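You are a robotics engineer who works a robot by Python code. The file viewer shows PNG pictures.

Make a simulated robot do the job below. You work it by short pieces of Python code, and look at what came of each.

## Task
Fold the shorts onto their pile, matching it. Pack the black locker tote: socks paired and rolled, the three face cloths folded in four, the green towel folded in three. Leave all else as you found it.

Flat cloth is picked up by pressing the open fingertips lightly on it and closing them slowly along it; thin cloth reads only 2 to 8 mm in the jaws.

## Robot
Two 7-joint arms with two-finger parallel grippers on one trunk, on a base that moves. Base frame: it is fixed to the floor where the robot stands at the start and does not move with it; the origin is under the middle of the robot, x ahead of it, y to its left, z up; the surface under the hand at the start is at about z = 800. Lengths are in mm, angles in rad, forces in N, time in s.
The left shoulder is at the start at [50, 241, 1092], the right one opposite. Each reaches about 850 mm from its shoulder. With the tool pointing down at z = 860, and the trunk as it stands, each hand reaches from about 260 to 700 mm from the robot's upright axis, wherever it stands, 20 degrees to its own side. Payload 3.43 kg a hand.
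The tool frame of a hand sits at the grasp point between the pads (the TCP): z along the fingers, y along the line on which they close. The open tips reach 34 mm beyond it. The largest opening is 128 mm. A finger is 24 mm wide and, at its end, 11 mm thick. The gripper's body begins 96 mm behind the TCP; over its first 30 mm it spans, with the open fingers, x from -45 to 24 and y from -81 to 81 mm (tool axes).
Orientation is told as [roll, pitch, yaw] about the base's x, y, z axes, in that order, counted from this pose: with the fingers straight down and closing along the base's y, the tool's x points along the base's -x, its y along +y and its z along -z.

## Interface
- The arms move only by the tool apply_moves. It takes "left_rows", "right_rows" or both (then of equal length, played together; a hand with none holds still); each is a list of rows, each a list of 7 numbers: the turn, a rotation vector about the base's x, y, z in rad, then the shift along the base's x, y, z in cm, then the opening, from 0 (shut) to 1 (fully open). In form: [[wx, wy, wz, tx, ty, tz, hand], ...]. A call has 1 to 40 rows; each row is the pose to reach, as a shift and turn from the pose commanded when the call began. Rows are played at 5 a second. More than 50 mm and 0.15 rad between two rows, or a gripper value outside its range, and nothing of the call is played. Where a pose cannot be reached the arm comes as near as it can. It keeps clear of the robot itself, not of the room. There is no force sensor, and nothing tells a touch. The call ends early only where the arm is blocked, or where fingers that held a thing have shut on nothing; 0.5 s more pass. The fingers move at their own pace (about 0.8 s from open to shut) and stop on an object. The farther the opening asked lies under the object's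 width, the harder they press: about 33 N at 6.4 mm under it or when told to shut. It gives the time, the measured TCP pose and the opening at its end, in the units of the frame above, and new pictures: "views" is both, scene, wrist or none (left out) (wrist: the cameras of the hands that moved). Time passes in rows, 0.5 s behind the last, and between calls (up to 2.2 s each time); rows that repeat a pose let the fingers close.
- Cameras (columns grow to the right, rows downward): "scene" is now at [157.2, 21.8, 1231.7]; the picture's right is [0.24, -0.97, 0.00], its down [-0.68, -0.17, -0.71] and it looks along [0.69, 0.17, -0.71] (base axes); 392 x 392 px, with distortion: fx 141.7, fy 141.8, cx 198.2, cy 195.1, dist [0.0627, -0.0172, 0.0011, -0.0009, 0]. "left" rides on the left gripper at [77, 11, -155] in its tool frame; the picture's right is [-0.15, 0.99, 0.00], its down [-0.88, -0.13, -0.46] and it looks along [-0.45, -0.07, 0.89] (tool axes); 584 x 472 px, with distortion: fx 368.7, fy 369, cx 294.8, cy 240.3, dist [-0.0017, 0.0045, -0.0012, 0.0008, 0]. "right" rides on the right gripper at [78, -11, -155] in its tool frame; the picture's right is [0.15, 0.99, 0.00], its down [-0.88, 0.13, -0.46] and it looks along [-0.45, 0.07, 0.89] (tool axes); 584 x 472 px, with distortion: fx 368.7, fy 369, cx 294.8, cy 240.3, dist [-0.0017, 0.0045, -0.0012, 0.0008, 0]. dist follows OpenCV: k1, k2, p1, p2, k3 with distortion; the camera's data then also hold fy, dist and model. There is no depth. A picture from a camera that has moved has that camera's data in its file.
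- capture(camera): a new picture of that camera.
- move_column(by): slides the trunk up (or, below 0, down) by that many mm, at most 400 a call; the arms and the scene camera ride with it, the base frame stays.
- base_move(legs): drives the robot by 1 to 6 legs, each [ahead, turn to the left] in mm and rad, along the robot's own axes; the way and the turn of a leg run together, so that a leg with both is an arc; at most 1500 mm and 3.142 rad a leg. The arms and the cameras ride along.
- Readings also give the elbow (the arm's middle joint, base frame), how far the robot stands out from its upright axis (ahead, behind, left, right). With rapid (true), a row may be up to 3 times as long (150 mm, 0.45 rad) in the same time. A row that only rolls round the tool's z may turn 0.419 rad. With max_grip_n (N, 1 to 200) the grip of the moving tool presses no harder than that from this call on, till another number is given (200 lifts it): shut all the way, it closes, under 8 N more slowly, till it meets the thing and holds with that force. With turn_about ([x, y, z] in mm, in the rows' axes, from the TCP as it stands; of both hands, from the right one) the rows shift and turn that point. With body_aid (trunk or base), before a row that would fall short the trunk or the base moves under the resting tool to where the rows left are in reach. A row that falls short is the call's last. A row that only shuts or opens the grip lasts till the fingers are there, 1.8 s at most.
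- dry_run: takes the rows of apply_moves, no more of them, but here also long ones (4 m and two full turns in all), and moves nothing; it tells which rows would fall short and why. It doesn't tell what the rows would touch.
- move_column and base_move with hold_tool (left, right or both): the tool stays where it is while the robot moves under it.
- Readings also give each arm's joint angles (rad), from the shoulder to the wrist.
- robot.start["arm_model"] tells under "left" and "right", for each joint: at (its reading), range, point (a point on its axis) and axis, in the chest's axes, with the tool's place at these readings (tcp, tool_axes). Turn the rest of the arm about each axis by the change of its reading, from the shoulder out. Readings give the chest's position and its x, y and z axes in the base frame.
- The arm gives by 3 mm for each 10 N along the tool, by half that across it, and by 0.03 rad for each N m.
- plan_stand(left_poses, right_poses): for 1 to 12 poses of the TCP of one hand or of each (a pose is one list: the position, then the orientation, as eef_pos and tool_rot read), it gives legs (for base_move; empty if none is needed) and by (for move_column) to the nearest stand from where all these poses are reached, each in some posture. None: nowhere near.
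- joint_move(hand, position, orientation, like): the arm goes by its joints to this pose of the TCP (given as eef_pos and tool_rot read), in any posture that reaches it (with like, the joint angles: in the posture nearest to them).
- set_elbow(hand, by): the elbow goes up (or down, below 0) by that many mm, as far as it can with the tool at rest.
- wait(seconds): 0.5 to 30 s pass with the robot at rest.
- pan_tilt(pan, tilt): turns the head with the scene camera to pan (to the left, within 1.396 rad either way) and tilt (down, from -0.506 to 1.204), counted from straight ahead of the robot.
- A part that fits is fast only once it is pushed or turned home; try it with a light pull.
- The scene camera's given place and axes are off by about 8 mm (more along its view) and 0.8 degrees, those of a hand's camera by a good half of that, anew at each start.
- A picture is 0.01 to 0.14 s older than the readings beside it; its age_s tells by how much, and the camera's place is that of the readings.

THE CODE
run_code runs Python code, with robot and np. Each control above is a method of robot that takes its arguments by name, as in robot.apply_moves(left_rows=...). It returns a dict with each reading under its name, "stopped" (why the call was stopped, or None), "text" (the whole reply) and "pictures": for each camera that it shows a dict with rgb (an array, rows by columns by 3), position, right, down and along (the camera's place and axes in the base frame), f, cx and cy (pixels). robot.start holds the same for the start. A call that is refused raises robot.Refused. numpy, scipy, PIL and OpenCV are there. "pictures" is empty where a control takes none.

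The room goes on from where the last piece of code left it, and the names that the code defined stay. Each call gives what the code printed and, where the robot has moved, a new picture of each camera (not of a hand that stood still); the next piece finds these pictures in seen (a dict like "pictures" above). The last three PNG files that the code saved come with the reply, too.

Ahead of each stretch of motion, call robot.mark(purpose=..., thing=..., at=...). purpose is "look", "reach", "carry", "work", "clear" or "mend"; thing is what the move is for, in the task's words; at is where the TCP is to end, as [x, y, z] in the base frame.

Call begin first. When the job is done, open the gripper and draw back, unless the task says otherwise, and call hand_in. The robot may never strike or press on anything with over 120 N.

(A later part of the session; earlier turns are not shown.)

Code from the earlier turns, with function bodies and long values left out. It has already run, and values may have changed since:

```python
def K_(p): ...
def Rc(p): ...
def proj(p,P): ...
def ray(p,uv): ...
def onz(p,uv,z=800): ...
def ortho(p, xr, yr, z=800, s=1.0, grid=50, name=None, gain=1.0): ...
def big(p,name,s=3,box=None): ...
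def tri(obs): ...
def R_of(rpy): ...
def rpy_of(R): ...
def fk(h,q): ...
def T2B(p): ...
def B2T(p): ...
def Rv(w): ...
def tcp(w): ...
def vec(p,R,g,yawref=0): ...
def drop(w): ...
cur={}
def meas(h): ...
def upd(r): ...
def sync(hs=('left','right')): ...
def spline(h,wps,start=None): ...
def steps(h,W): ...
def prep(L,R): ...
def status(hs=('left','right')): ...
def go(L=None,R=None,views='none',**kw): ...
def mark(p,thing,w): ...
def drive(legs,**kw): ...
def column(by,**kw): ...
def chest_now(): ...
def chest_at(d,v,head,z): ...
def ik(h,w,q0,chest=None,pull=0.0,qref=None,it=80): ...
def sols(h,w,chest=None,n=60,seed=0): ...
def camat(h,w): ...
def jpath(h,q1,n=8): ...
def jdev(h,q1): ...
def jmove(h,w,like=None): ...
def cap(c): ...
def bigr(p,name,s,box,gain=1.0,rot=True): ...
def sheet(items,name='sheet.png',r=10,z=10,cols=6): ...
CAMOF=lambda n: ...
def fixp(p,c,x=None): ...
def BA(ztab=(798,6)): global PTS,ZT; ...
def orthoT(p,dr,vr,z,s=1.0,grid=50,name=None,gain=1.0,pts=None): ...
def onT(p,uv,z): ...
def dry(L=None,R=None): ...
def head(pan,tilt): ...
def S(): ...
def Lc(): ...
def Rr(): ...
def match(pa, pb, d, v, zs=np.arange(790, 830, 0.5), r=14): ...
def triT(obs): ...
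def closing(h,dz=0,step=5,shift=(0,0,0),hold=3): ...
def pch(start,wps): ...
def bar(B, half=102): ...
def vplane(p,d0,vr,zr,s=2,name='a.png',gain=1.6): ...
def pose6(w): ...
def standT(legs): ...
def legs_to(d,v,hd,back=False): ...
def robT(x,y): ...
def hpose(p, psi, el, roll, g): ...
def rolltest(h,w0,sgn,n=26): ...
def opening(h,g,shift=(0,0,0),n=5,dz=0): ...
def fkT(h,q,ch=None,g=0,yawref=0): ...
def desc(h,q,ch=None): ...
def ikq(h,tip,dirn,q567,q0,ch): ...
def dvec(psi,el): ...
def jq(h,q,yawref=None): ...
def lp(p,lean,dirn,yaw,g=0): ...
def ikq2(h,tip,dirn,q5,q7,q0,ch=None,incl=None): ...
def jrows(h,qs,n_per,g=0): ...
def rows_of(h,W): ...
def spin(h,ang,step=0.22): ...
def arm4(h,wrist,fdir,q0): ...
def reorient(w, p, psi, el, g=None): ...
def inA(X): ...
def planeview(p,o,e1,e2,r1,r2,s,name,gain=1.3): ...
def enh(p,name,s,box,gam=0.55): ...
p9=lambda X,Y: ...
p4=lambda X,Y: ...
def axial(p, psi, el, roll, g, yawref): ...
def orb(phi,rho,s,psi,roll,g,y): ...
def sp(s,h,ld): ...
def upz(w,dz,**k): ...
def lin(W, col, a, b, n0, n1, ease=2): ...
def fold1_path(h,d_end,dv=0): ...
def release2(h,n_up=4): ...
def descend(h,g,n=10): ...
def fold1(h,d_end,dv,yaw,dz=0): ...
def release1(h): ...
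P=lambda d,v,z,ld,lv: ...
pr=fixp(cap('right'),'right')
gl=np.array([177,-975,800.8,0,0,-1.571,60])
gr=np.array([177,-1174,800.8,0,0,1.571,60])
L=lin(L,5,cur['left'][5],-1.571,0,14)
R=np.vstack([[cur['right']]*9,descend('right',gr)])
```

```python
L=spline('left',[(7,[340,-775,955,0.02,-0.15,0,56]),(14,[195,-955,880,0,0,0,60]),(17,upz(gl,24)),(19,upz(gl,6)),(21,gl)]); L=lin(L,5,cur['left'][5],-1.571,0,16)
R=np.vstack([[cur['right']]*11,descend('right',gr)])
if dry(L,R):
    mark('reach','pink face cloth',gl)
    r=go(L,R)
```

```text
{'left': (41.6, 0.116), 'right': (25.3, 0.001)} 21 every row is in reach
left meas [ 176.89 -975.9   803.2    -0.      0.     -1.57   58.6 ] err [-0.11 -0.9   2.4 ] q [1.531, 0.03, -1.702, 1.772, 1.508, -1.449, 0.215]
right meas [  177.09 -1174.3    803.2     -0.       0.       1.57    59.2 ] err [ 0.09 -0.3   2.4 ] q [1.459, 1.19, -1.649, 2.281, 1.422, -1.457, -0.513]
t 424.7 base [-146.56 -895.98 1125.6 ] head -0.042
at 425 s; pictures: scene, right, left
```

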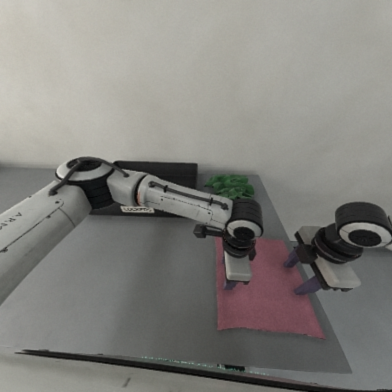

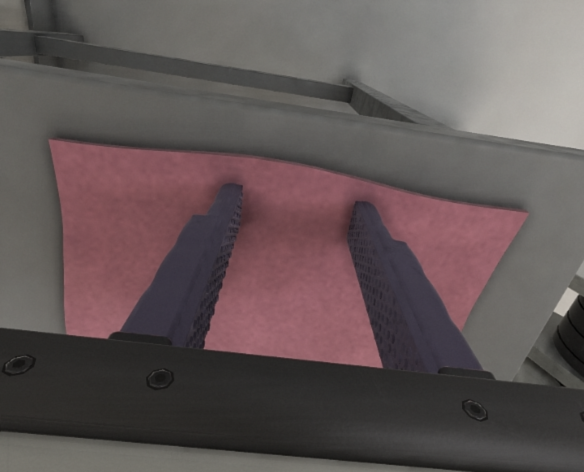

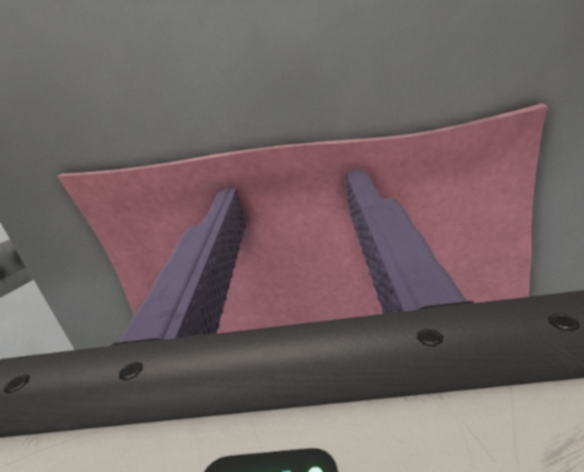

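```python
def fold1b(h,d_end,dv,yaw,dz=0):
    A=closing(h,dz=dz,step=6,shift=(-0.5,0,0)); w=A[-1]; v=w[1]+dv; d0=w[0]
    P=lambda d,z,ld:[d,v,z,ld,0,yaw,0]
    B=spline(h,[(4,[d0-10,w[1]+dv*0.2,852,-0.04,0,w[5],0]),(9,[d_end-143,w[1]+dv*0.95,922,-0.16,0,yaw,0]),(11,P(d_end-140,915,-0.16)),(14,P(d_end-105,897,-0.17)),(17,P(d_end-66,874,-0.25)),(20,P(d_end-32,845,-0.38)),(24,P(d_end,812,-0.52))],start=w)
    return np.vstack([A,B])
L=fold1b('left',264,56,-1.571); R=fold1b('right',264,54,1.571)
if dry(L,R):
    mark('work','pink face cloth',R[-1])
    r=go(L,R)
```

```text
{'left': (23.5, 0.047), 'right': (23.3, 0.047)} 36 every row is in reach
left meas [ 263.5  -919.67  812.19   -0.52   -0.     -1.57    4.7 ] err [-0.5  -0.67  0.19] q [1.407, 0.038, -1.553, 0.995, 1.868, -1.768, -0.538]
right meas [  263.86 -1119.99   811.54    -0.52     0.       1.57     5.  ] err [-0.14  0.01 -0.46] q [1.461, 0.559, -1.644, 1.3, 1.855, -1.812, -0.845]
t 435.1 base [-146.07 -896.22 1123.9 ] head -0.042
at 435 s; pictures: scene, right, left
```

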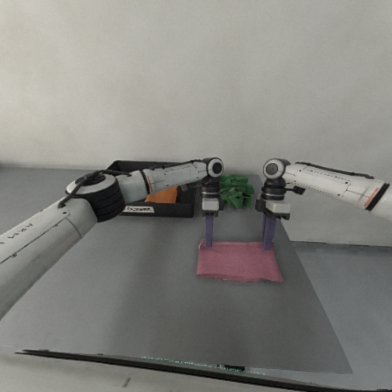

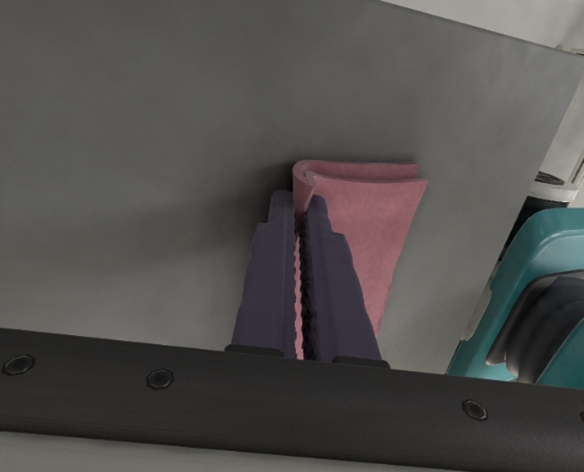

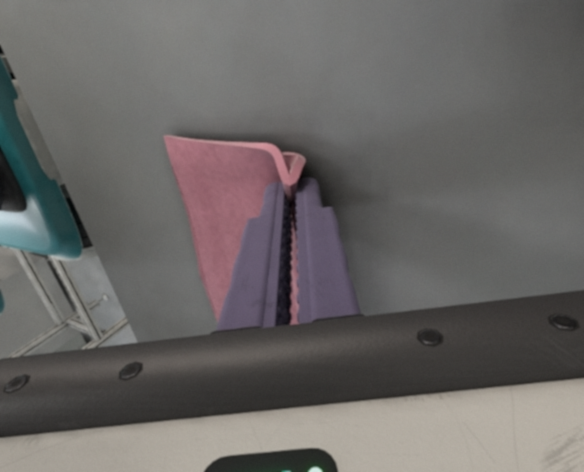

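```python
La=release1('left'); Ra=release1('right')
Lb=spline('left',[(4,[280,-935,890,-0.3,0,0,45]),(14,[228,-1016,880,0,0,0,64])],start=La[-1]); Lb=lin(Lb,5,-1.571,0,0,14,1)
Rb=spline('right',[(4,[320,-1125,910,-0.28,0,0,50]),(14,[480,-1095,1000,0.25,0.05,0,90])],start=Ra[-1]); Rb=lin(Rb,5,1.571,0,0,14,1)
L=np.vstack([La,Lb]); R=np.vstack([Ra,Rb])
if dry(L,R):
    mark('clear','pink face cloth',L[-1])
    r=go(L,R)
    pl=fixp(cap('left'),'left'); orthoT(pl,(110,360),(-1200,-840),806,2.6,grid=20,name='o.png')
```

```text
{'left': (16.7, 0.133), 'right': (22.9, 0.139)} 21 every row is in reach
left meas [  227.7  -1016.63   879.9     -0.       0.      -0.      62.3 ] err [-0.3  -0.63 -0.1 ] q [1.751, -0.089, -1.676, 1.477, 1.765, -1.47, 1.588]
right meas [  479.95 -1095.29  1000.01     0.25     0.05     0.      90.5 ] err [-0.05 -0.29  0.01] q [1.843, 0.452, -1.595, 1.121, 1.644, -1.531, 0.628]
t 439.8 base [-146.07 -896.22 1123.4 ] head -0.042
at 440 s; pictures: scene, right, left, o.png
```

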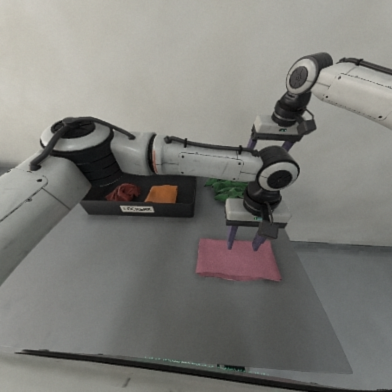

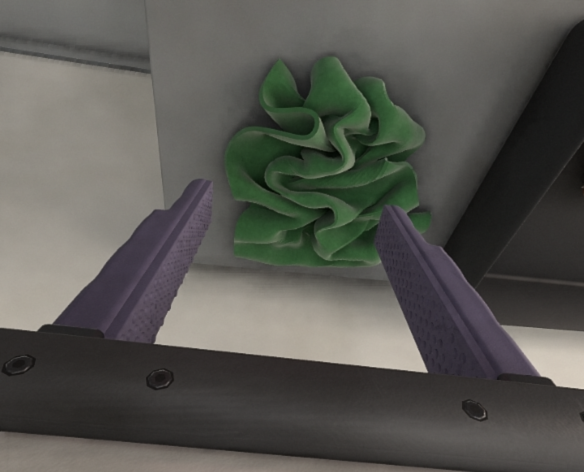

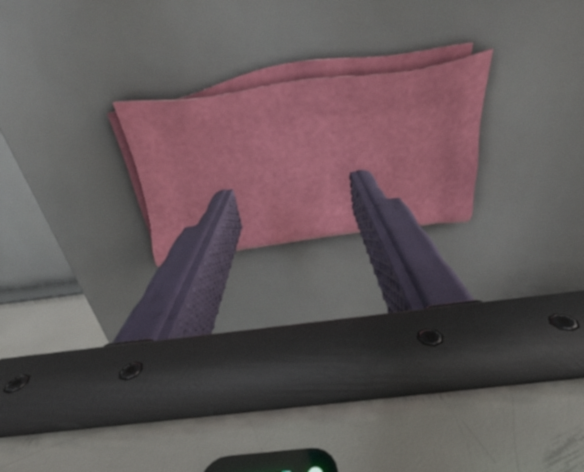

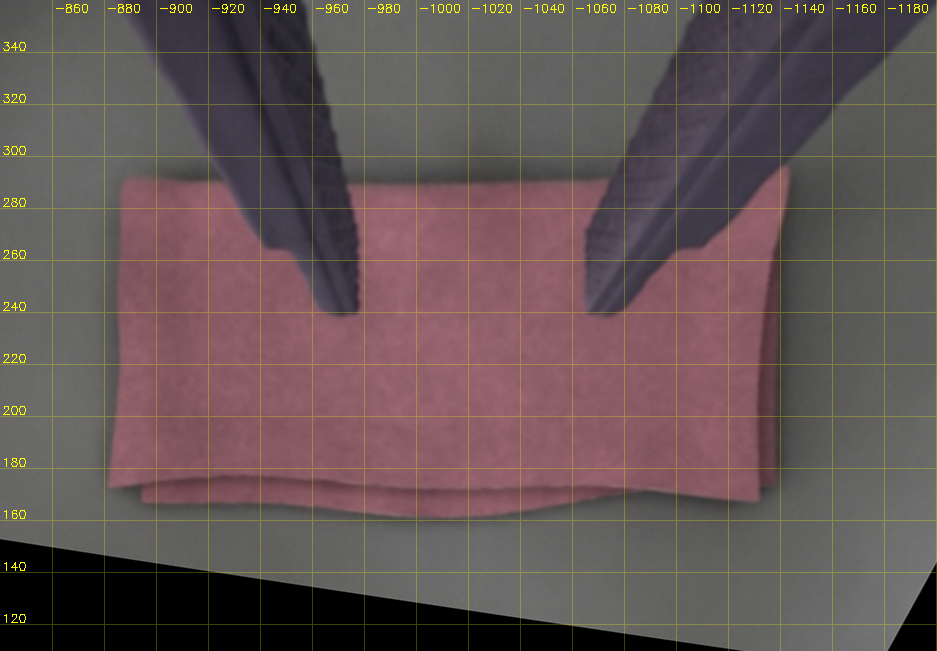

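```python
TW1=Rr()
sync()
g=np.array([229,-1016,804.3,0,0,0.0,64])
L=spline('left',[(4,upz(g,22)),(6,upz(g,6)),(8,g)])
mark('reach','pink face cloth',g)
r=go(L,None)
e=meas('left')[2]-g[2]
if 1.2<e<4:
    A=closing('left',dz=0,step=6,shift=(1,0,0)); w=A[-1]
    B=spline('left',[(4,upz(w,42)),(11,[245,-960,960,0,0,0,0])],start=w)
    mark('work','pink face cloth',B[-1])
    r=go(np.vstack([A,B]),None)
    big(fixp(cap('scene'),'scene'),'s.png',8,(170,180,280,290))
```

```text
left meas [  228.96 -1016.34   806.8      0.       0.       0.01    62.3 ] err [-0.04 -0.34  2.5 ] q [1.634, -0.108, -1.789, 1.47, 1.653, -1.354, 1.611]
t 441.6 base [-146.27 -896.1  1124.7 ] head -0.042
left meas [ 245.32 -960.    960.6     0.      0.     -0.     10.2 ] err [ 0.32 -0.    0.6 ] q [1.866, 0.091, -1.562, 1.566, 1.861, -1.607, 1.524]
t 448.6 base [-146.07 -896.12 1123.4 ] head -0.042
at 449 s; pictures: scene, left, s.png
```

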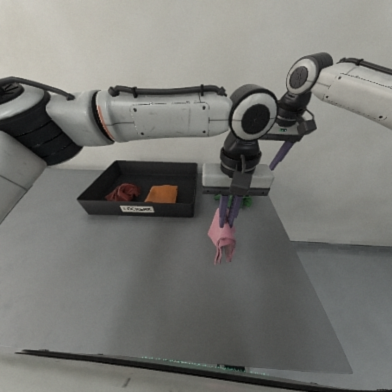

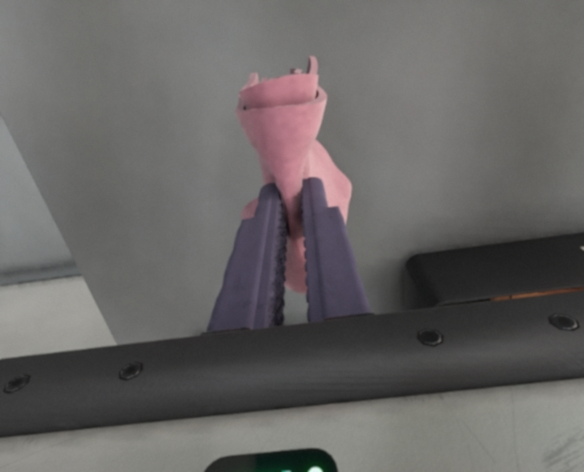

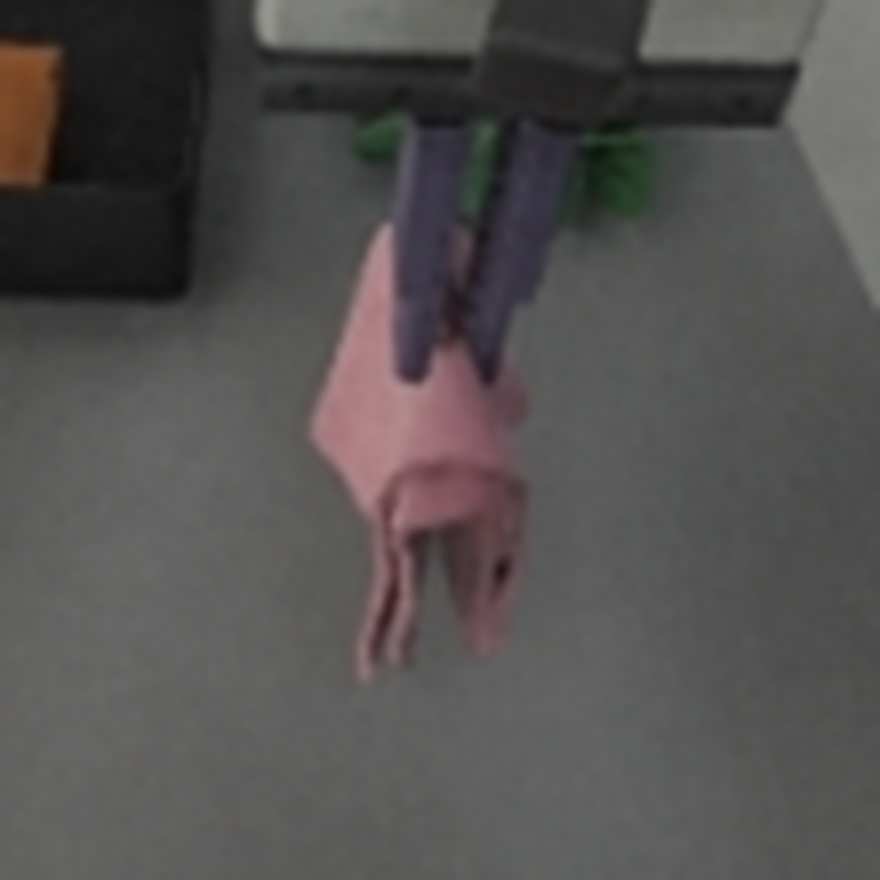

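```python
ps=S(); pl=Lc()
for nm,a,b in [('lead far',(209,233.5),(351,187)),('lead near',(215.5,265),(314,56)),('trail near',(231,262),(254,73)),('trail far',(235.5,231),(243,212))]:
    print(nm,triT([(ps,a),(pl,b)]))
```

```text
lead far (array([ 277.74, -920.19,  858.2 ]), [array([-0.8, -0.6]), array([-3.4, -1.7])])
lead near (array([ 178.04, -938.38,  853.9 ]), [array([-0.9, -0.4]), array([-3.6, -0.8])])
trail near (array([ 182.46, -981.24,  867.6 ]), [array([-0.8, -0.2]), array([-3.1, -0.3])])
trail far (array([  284.84, -1010.2 ,   866.8 ]), [array([-0.4, -0.1]), array([-1.4, -0. ])])
at 449 s; pictures: none, as the robot has not moved
```

```python
L=spline('left',[(4,P(290,-915,1025,0.05,0)),(11,P(465,-806,1028,0.2,0)),(14,P(485,-806,975,0.12,0)),(16,P(485,-804,949,0.08,0)),(19,P(484,-768,937,0.05,-0.04)),(22,P(483,-730,915,0.02,-0.2)),(25,P(482,-696,883,0,-0.38)),(29,P(481,-667,855,0,-0.55))])
if dry(L,None):
    mark('carry','pink face cloth',L[-1])
    r=go(L,None)
    big(fixp(cap('scene'),'scene'),'s.png',8,(90,140,210,230)); big(fixp(cap('left'),'left'),'l.png',3.5,(120,30,390,310))
```

```text
{'left': (36.3, 0.063)} 29 every row is in reach
left meas [ 481.29 -666.76  855.85    0.01   -0.55    0.      9.9 ] err [0.29 0.24 0.85] q [1.429, 0.632, -1.375, 0.747, 1.958, -1.484, 0.119]
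t 456.5 base [-146.18 -896.31 1124.6 ] head -0.042
at 457 s; pictures: scene, left, s.png, l.png
```

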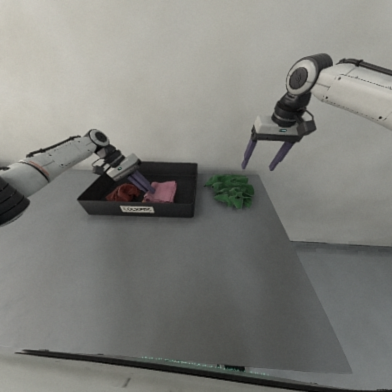

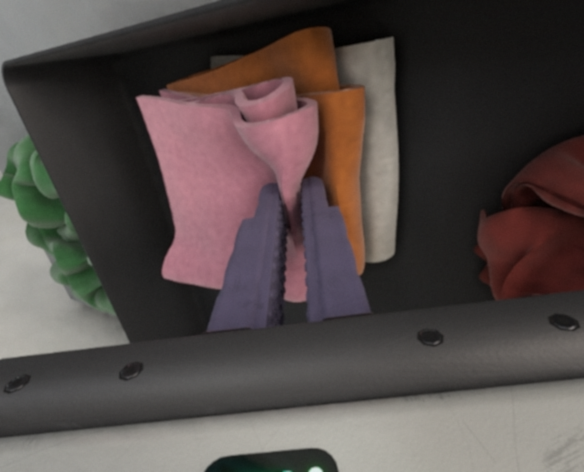

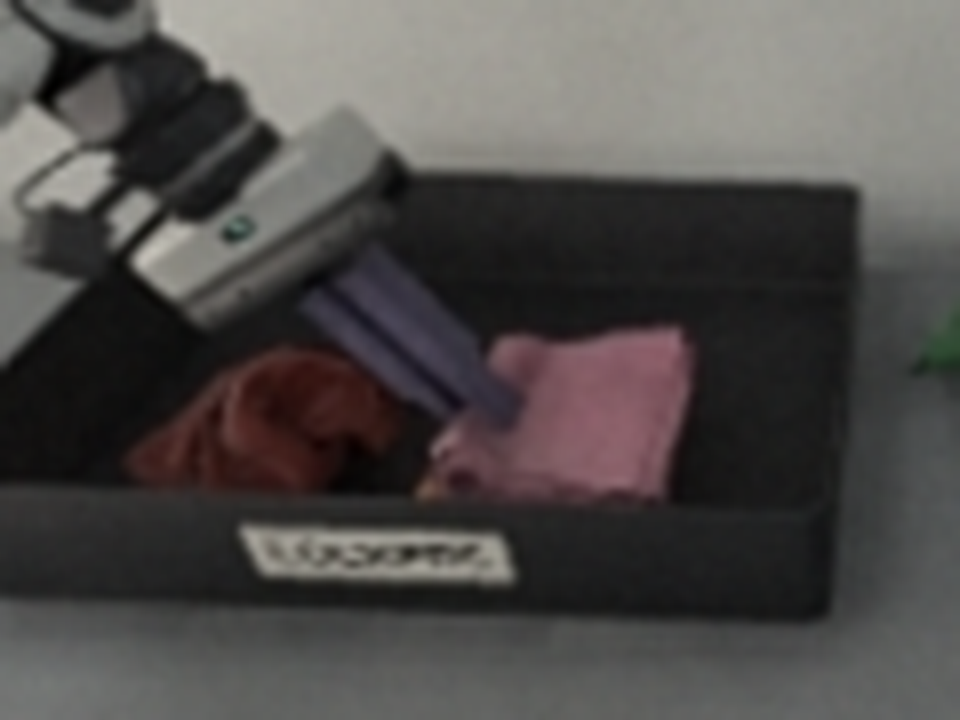

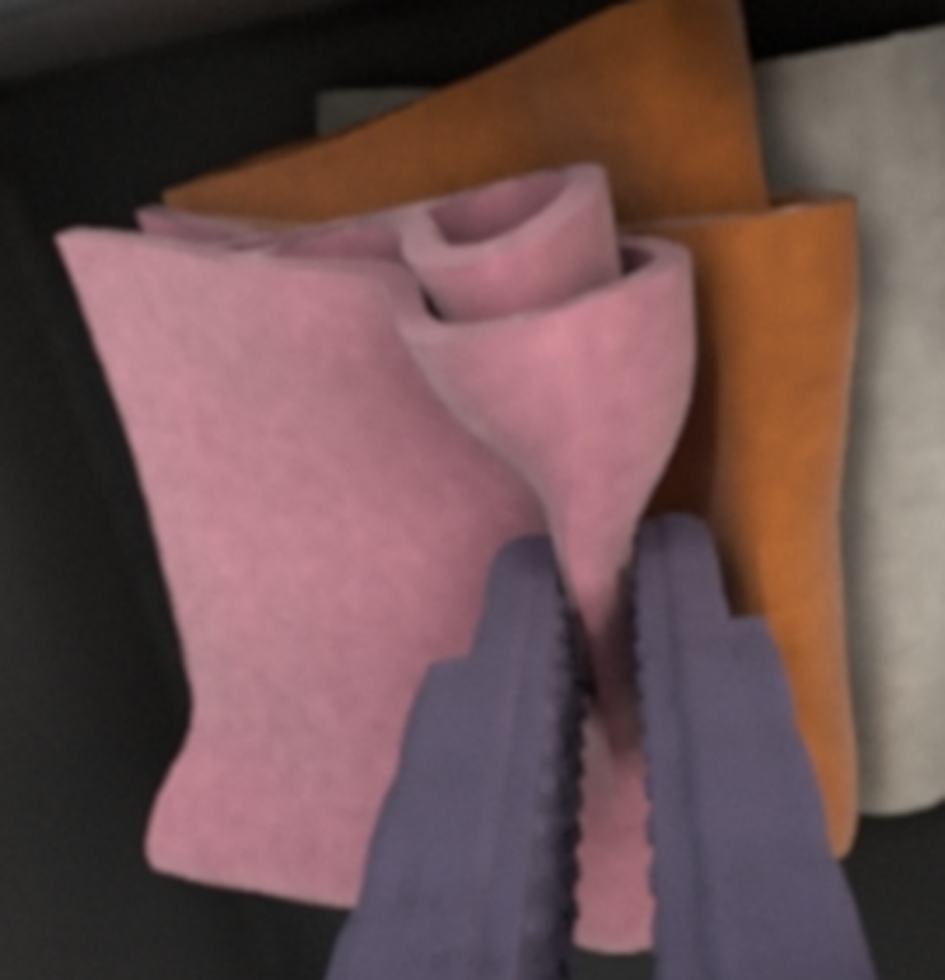

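```python
L=release2('left')
if dry(L,None):
    mark('clear','pink face cloth',L[-1])
    r=go(L,None)
    pl=fixp(cap('left'),'left'); orthoT(pl,(380,600),(-870,-560),852,3,grid=20,name='o.png'); big(fixp(cap('scene'),'scene'),'s.png',8,(90,140,210,230)); big(TW1,'t.png',4,(210,40,450,280))
```

```text
{'left': (25.7, 0.068)} 12 every row is in reach
left meas [ 466.46 -641.85  970.06    0.04   -0.27    0.01   49.  ] err [0.46 0.15 0.06] q [1.724, 0.668, -1.48, 0.96, 1.806, -1.66, 0.382]
t 459.5 base [-146.07 -896.12 1124.1 ] head -0.042
at 459 s; pictures: scene, left, o.png, s.png, t.png
```

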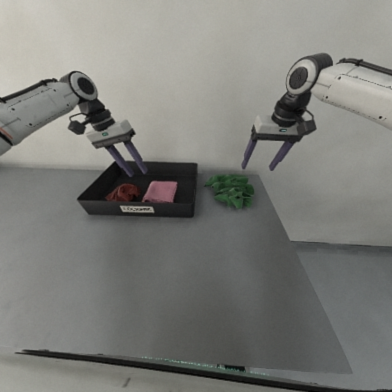

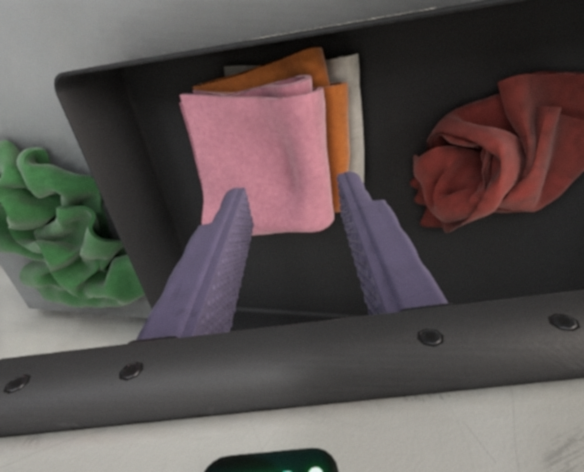

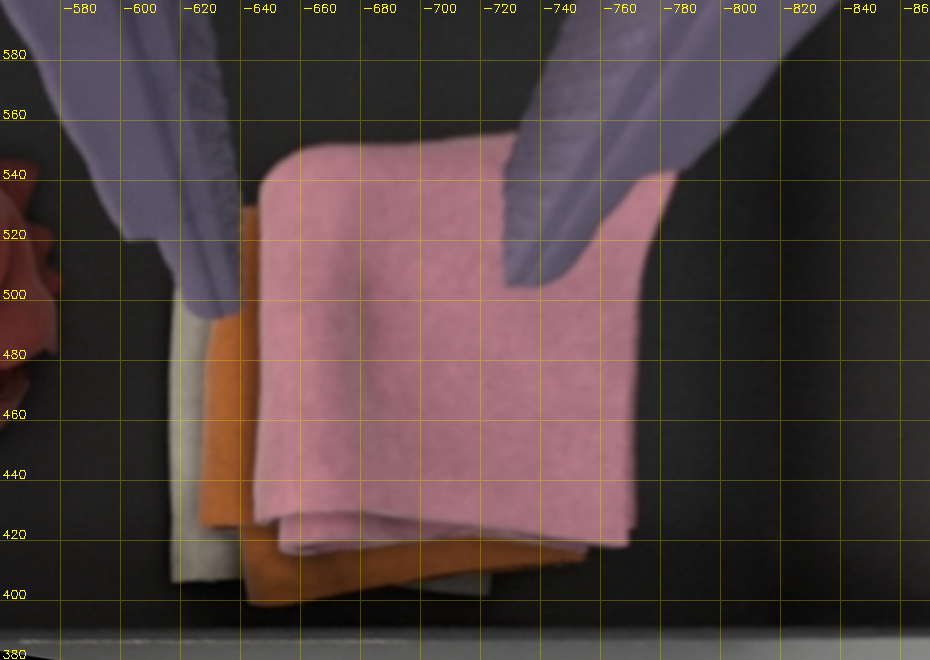

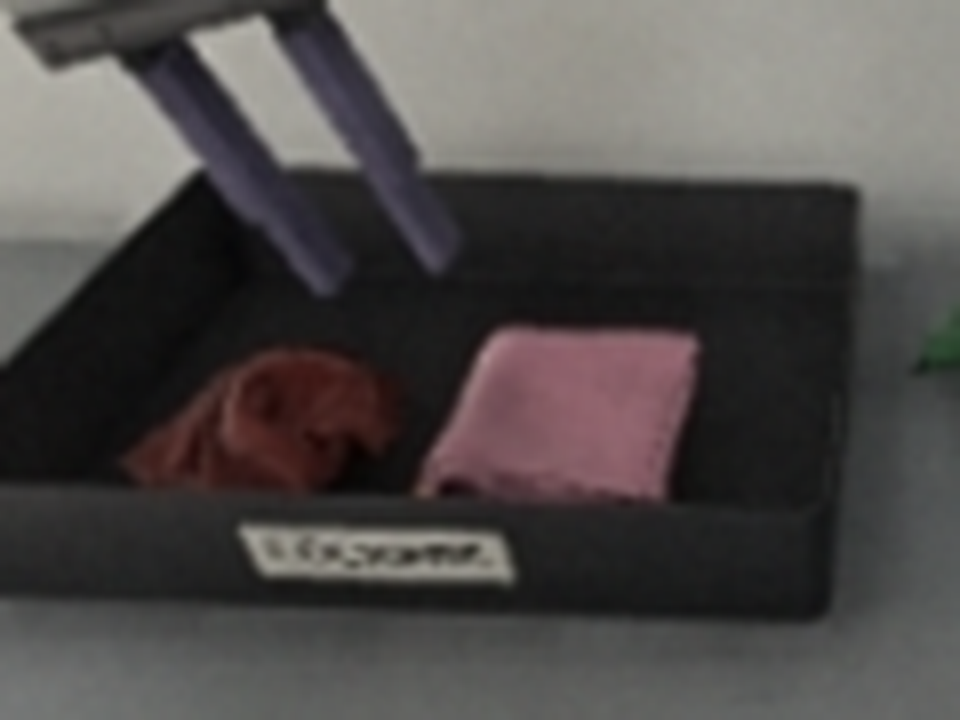

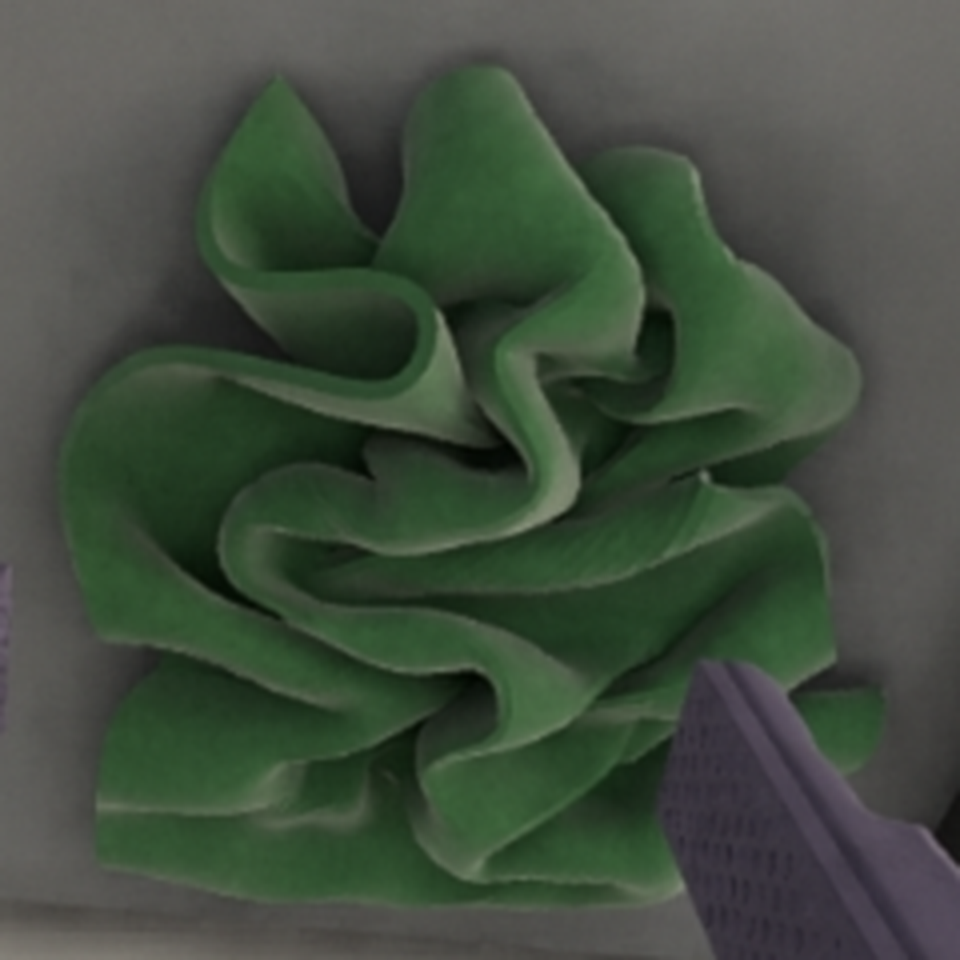

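```python
TW1=fixp(cap('right'),'right'); TL1=Lc(); TS1=fixp(cap('scene'),'scene')
orthoT(TW1,(430,740),(-1210,-890),815,3.1,grid=50,name='o.png',gain=1.6)
enh(TL1,'l.png',5,(0,125,170,320),0.7)
enh(TS1,'s.png',14,(195,165,265,220),0.7)
```

```text
at 459 s; pictures: o.png, l.png, s.png
```

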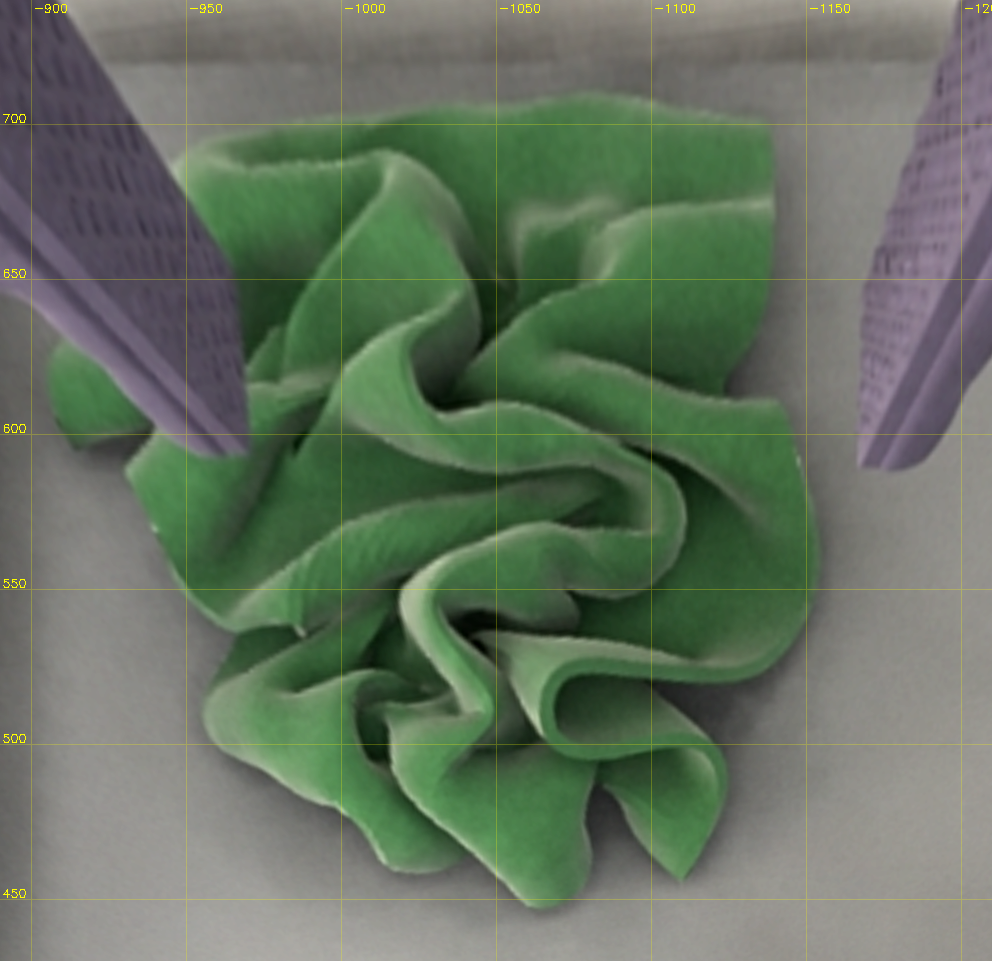

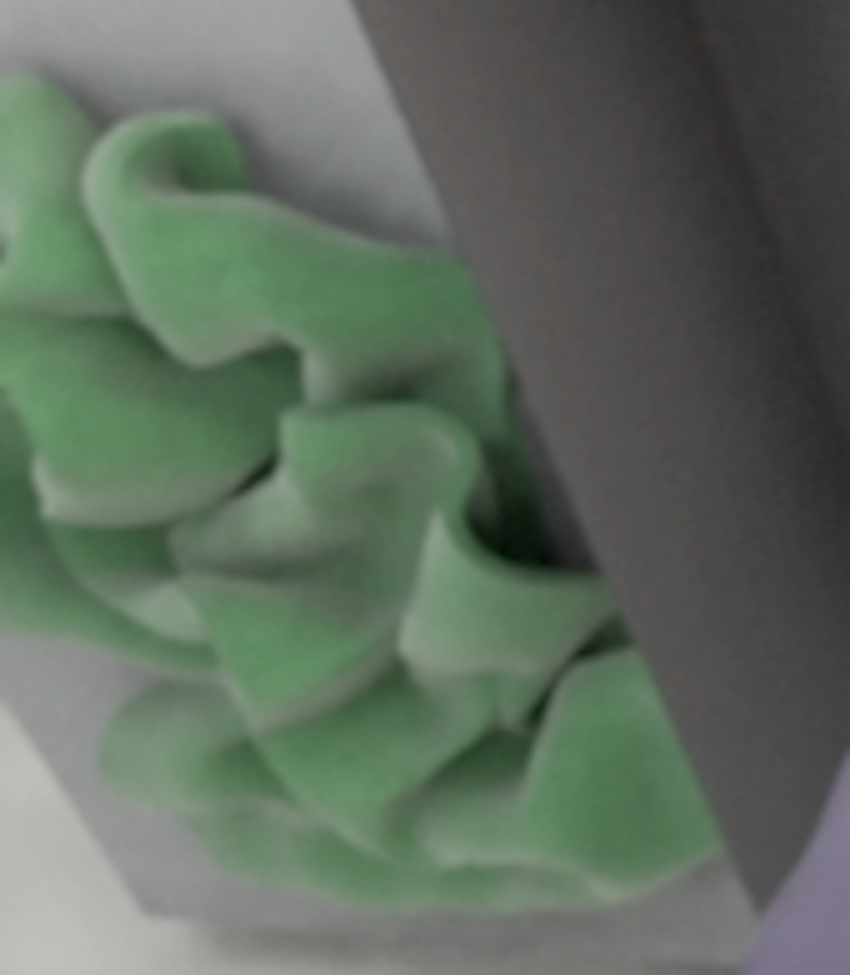

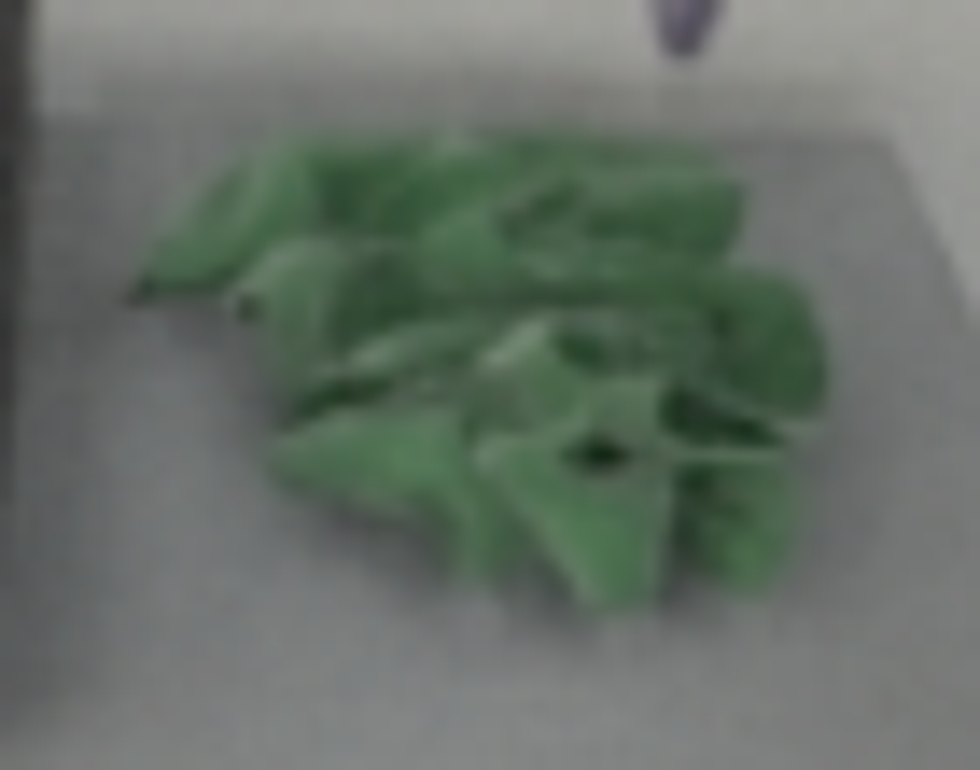

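```python
print(triT([(TW1,(280,58.8)),(TS1,(248.5,207.3))]))
print(triT([(TW1,(210+215/4,40+250/4)),(TS1,(195+790/14,165+460/14))]))
sync()
R=spline('right',[(9,[440,-1112,880,0.35,0.0,0,50])])
L=spline('left',[(6,[425,-760,985,0.1,-0.25,0,55]),(14,[400,-930,965,0.1,-0.12,0,60])]); L=lin(L,5,cur['left'][5],-1.571,0,14,1)
if dry(L,R):
    mark('reach','green towel',R[-1])
    r=go(L,R)
    enh(fixp(cap('right'),'right'),'r.png',1.8,(0,0,584,400),0.75); enh(fixp(cap('left'),'left'),'l.png',1.8,(0,0,584,400),0.75)
```

```text
(array([  461.21, -1108.36,   798.5 ]), [array([0.7, 0.8]), array([0.2, 0.1])])
(array([  489.66, -1119.18,   832.1 ]), [array([0.4, 0.4]), array([0.1, 0.1])])
{'left': (29.3, 0.125), 'right': (21.4, 0.018)} 14 every row is in reach
left meas [ 399.93 -929.79  964.48    0.1    -0.11   -1.57   59.2 ] err [-0.07  0.21 -0.52] q [1.754, 0.141, -1.499, 1.175, 1.663, -1.585, -0.485]
right meas [  440.26 -1111.81   879.85     0.35     0.       0.      51.5 ] err [ 0.26  0.19 -0.15] q [1.695, 0.674, -1.716, 1.593, 1.393, -1.278, 0.915]
t 462.8 base [-145.98 -896.33 1124.  ] head -0.042
at 463 s; pictures: scene, right, left, r.png, l.png
```

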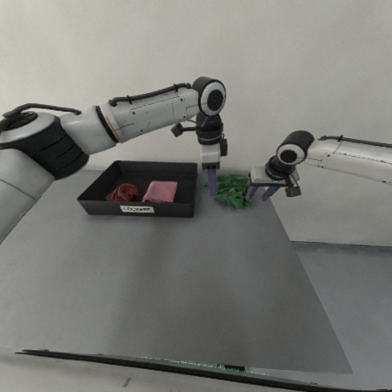

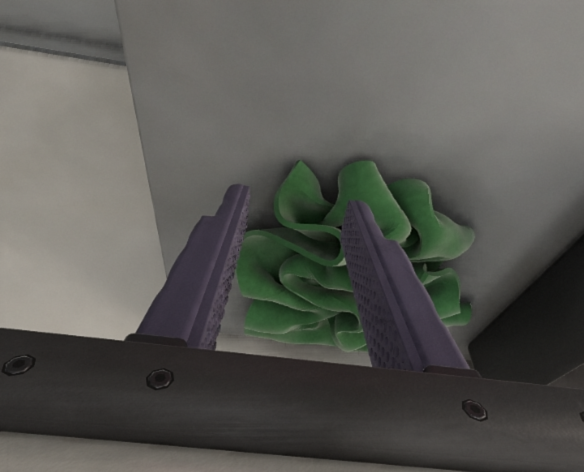

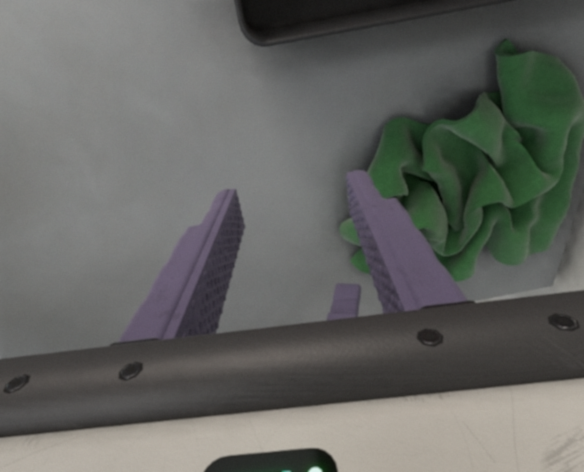

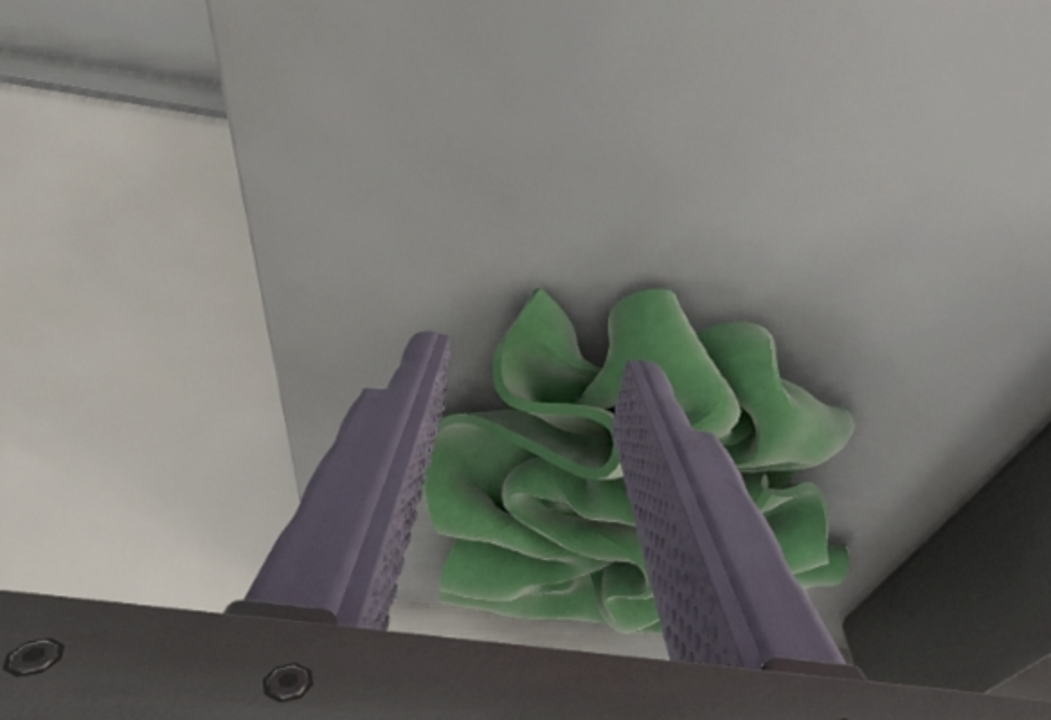

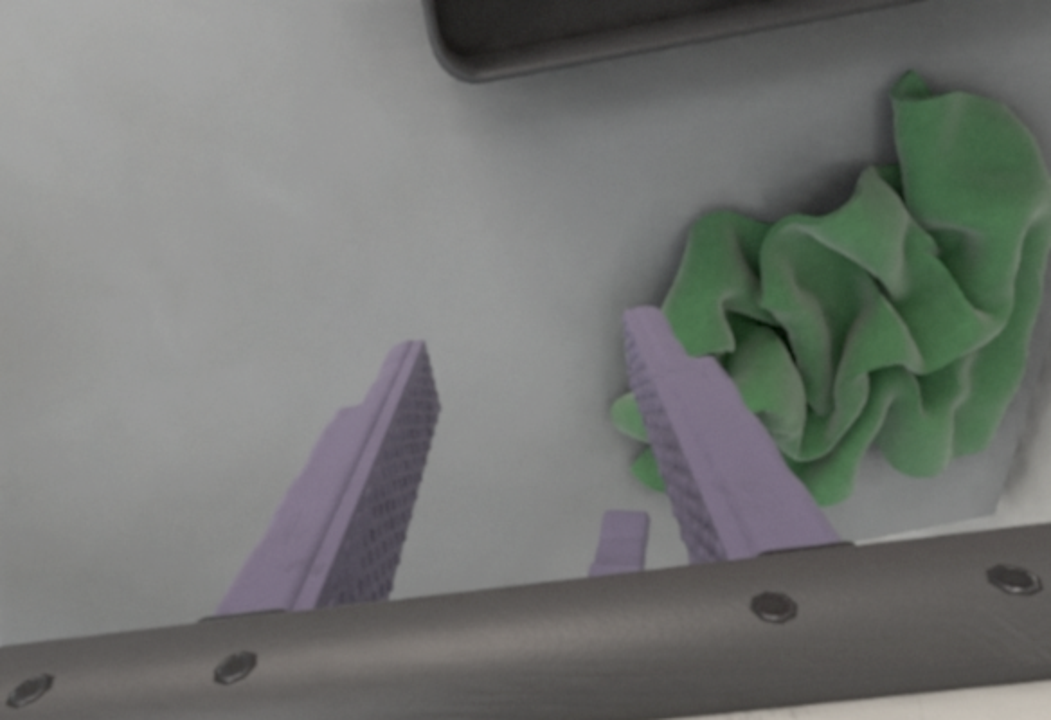

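```python
TW2=Rr(); TL2=Lc()
enh(TW2,'r.png',4.5,(260,145,485,275),0.75); enh(TW1,'t.png',5.5,(250,45,435,165),0.75)
print(triT([(TW1,(280,58.8)),(TW2,(300,160))]))
orthoT(TW2,(430,620),(-1180,-930),803,4,grid=20,name='o.png',gain=1.6)
```

```text
(array([  459.43, -1109.33,   803.1 ]), [array([-0.1, -0. ]), array([0.1, 0. ])])
at 463 s; pictures: r.png, t.png, o.png
```

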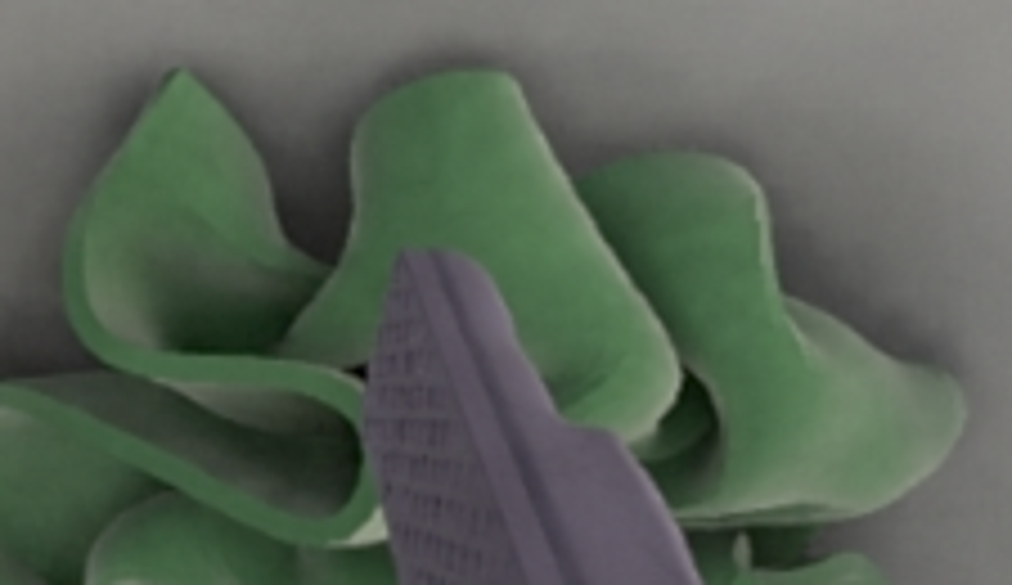

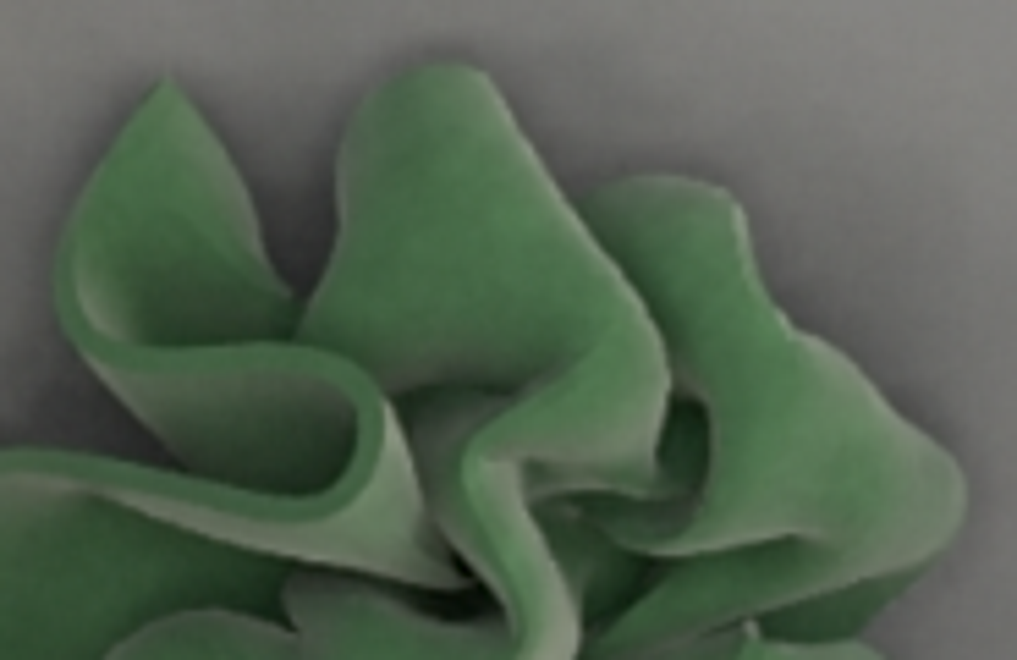

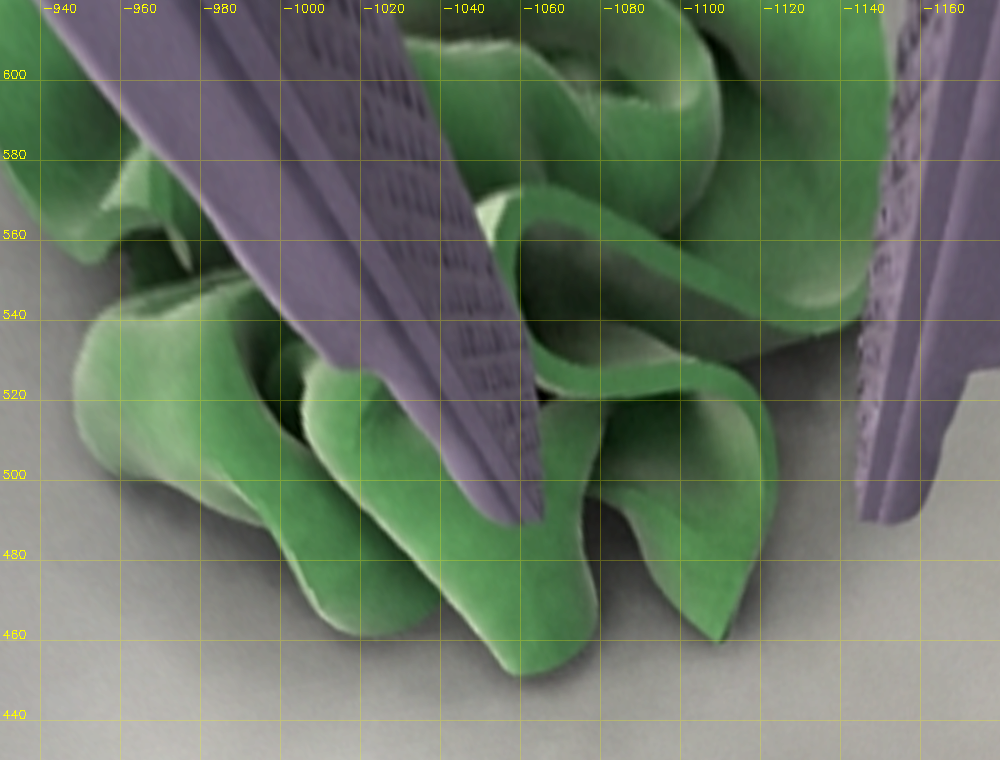

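```python
sync()
g=np.array([477,-1111,802.5,0.03,0,0,37])
R=spline('right',[(5,[470,-1111,850,0.1,0,0,39]),(8,upz(g,12)),(11,g)])
L=spline('left',[(11,[320,-830,975,0.05,-0.55,-1.571,60])])
if dry(L,R):
    mark('reach','green towel',g)
    r=go(L,R)
    enh(fixp(cap('right'),'right'),'r.png',3,(160,90,460,340),0.75)
```

```text
{'left': (18.8, 0.06), 'right': (14.4, 0.066)} 11 every row is in reach
left meas [ 320.23 -829.52  975.5     0.05   -0.56   -1.57   59.2 ] err [0.23 0.48 0.5 ] q [1.564, 0.852, -1.312, 1.838, 1.873, -1.307, -0.536]
right meas [  476.63 -1110.73   803.32     0.04    -0.      -0.01    37.5 ] err [-0.37  0.27  0.82] q [1.531, 0.304, -1.709, 0.812, 1.628, -1.405, 0.471]
t 465.5 base [-146.17 -896.21 1126.3 ] head -0.042
at 465 s; pictures: scene, right, left, r.png
```

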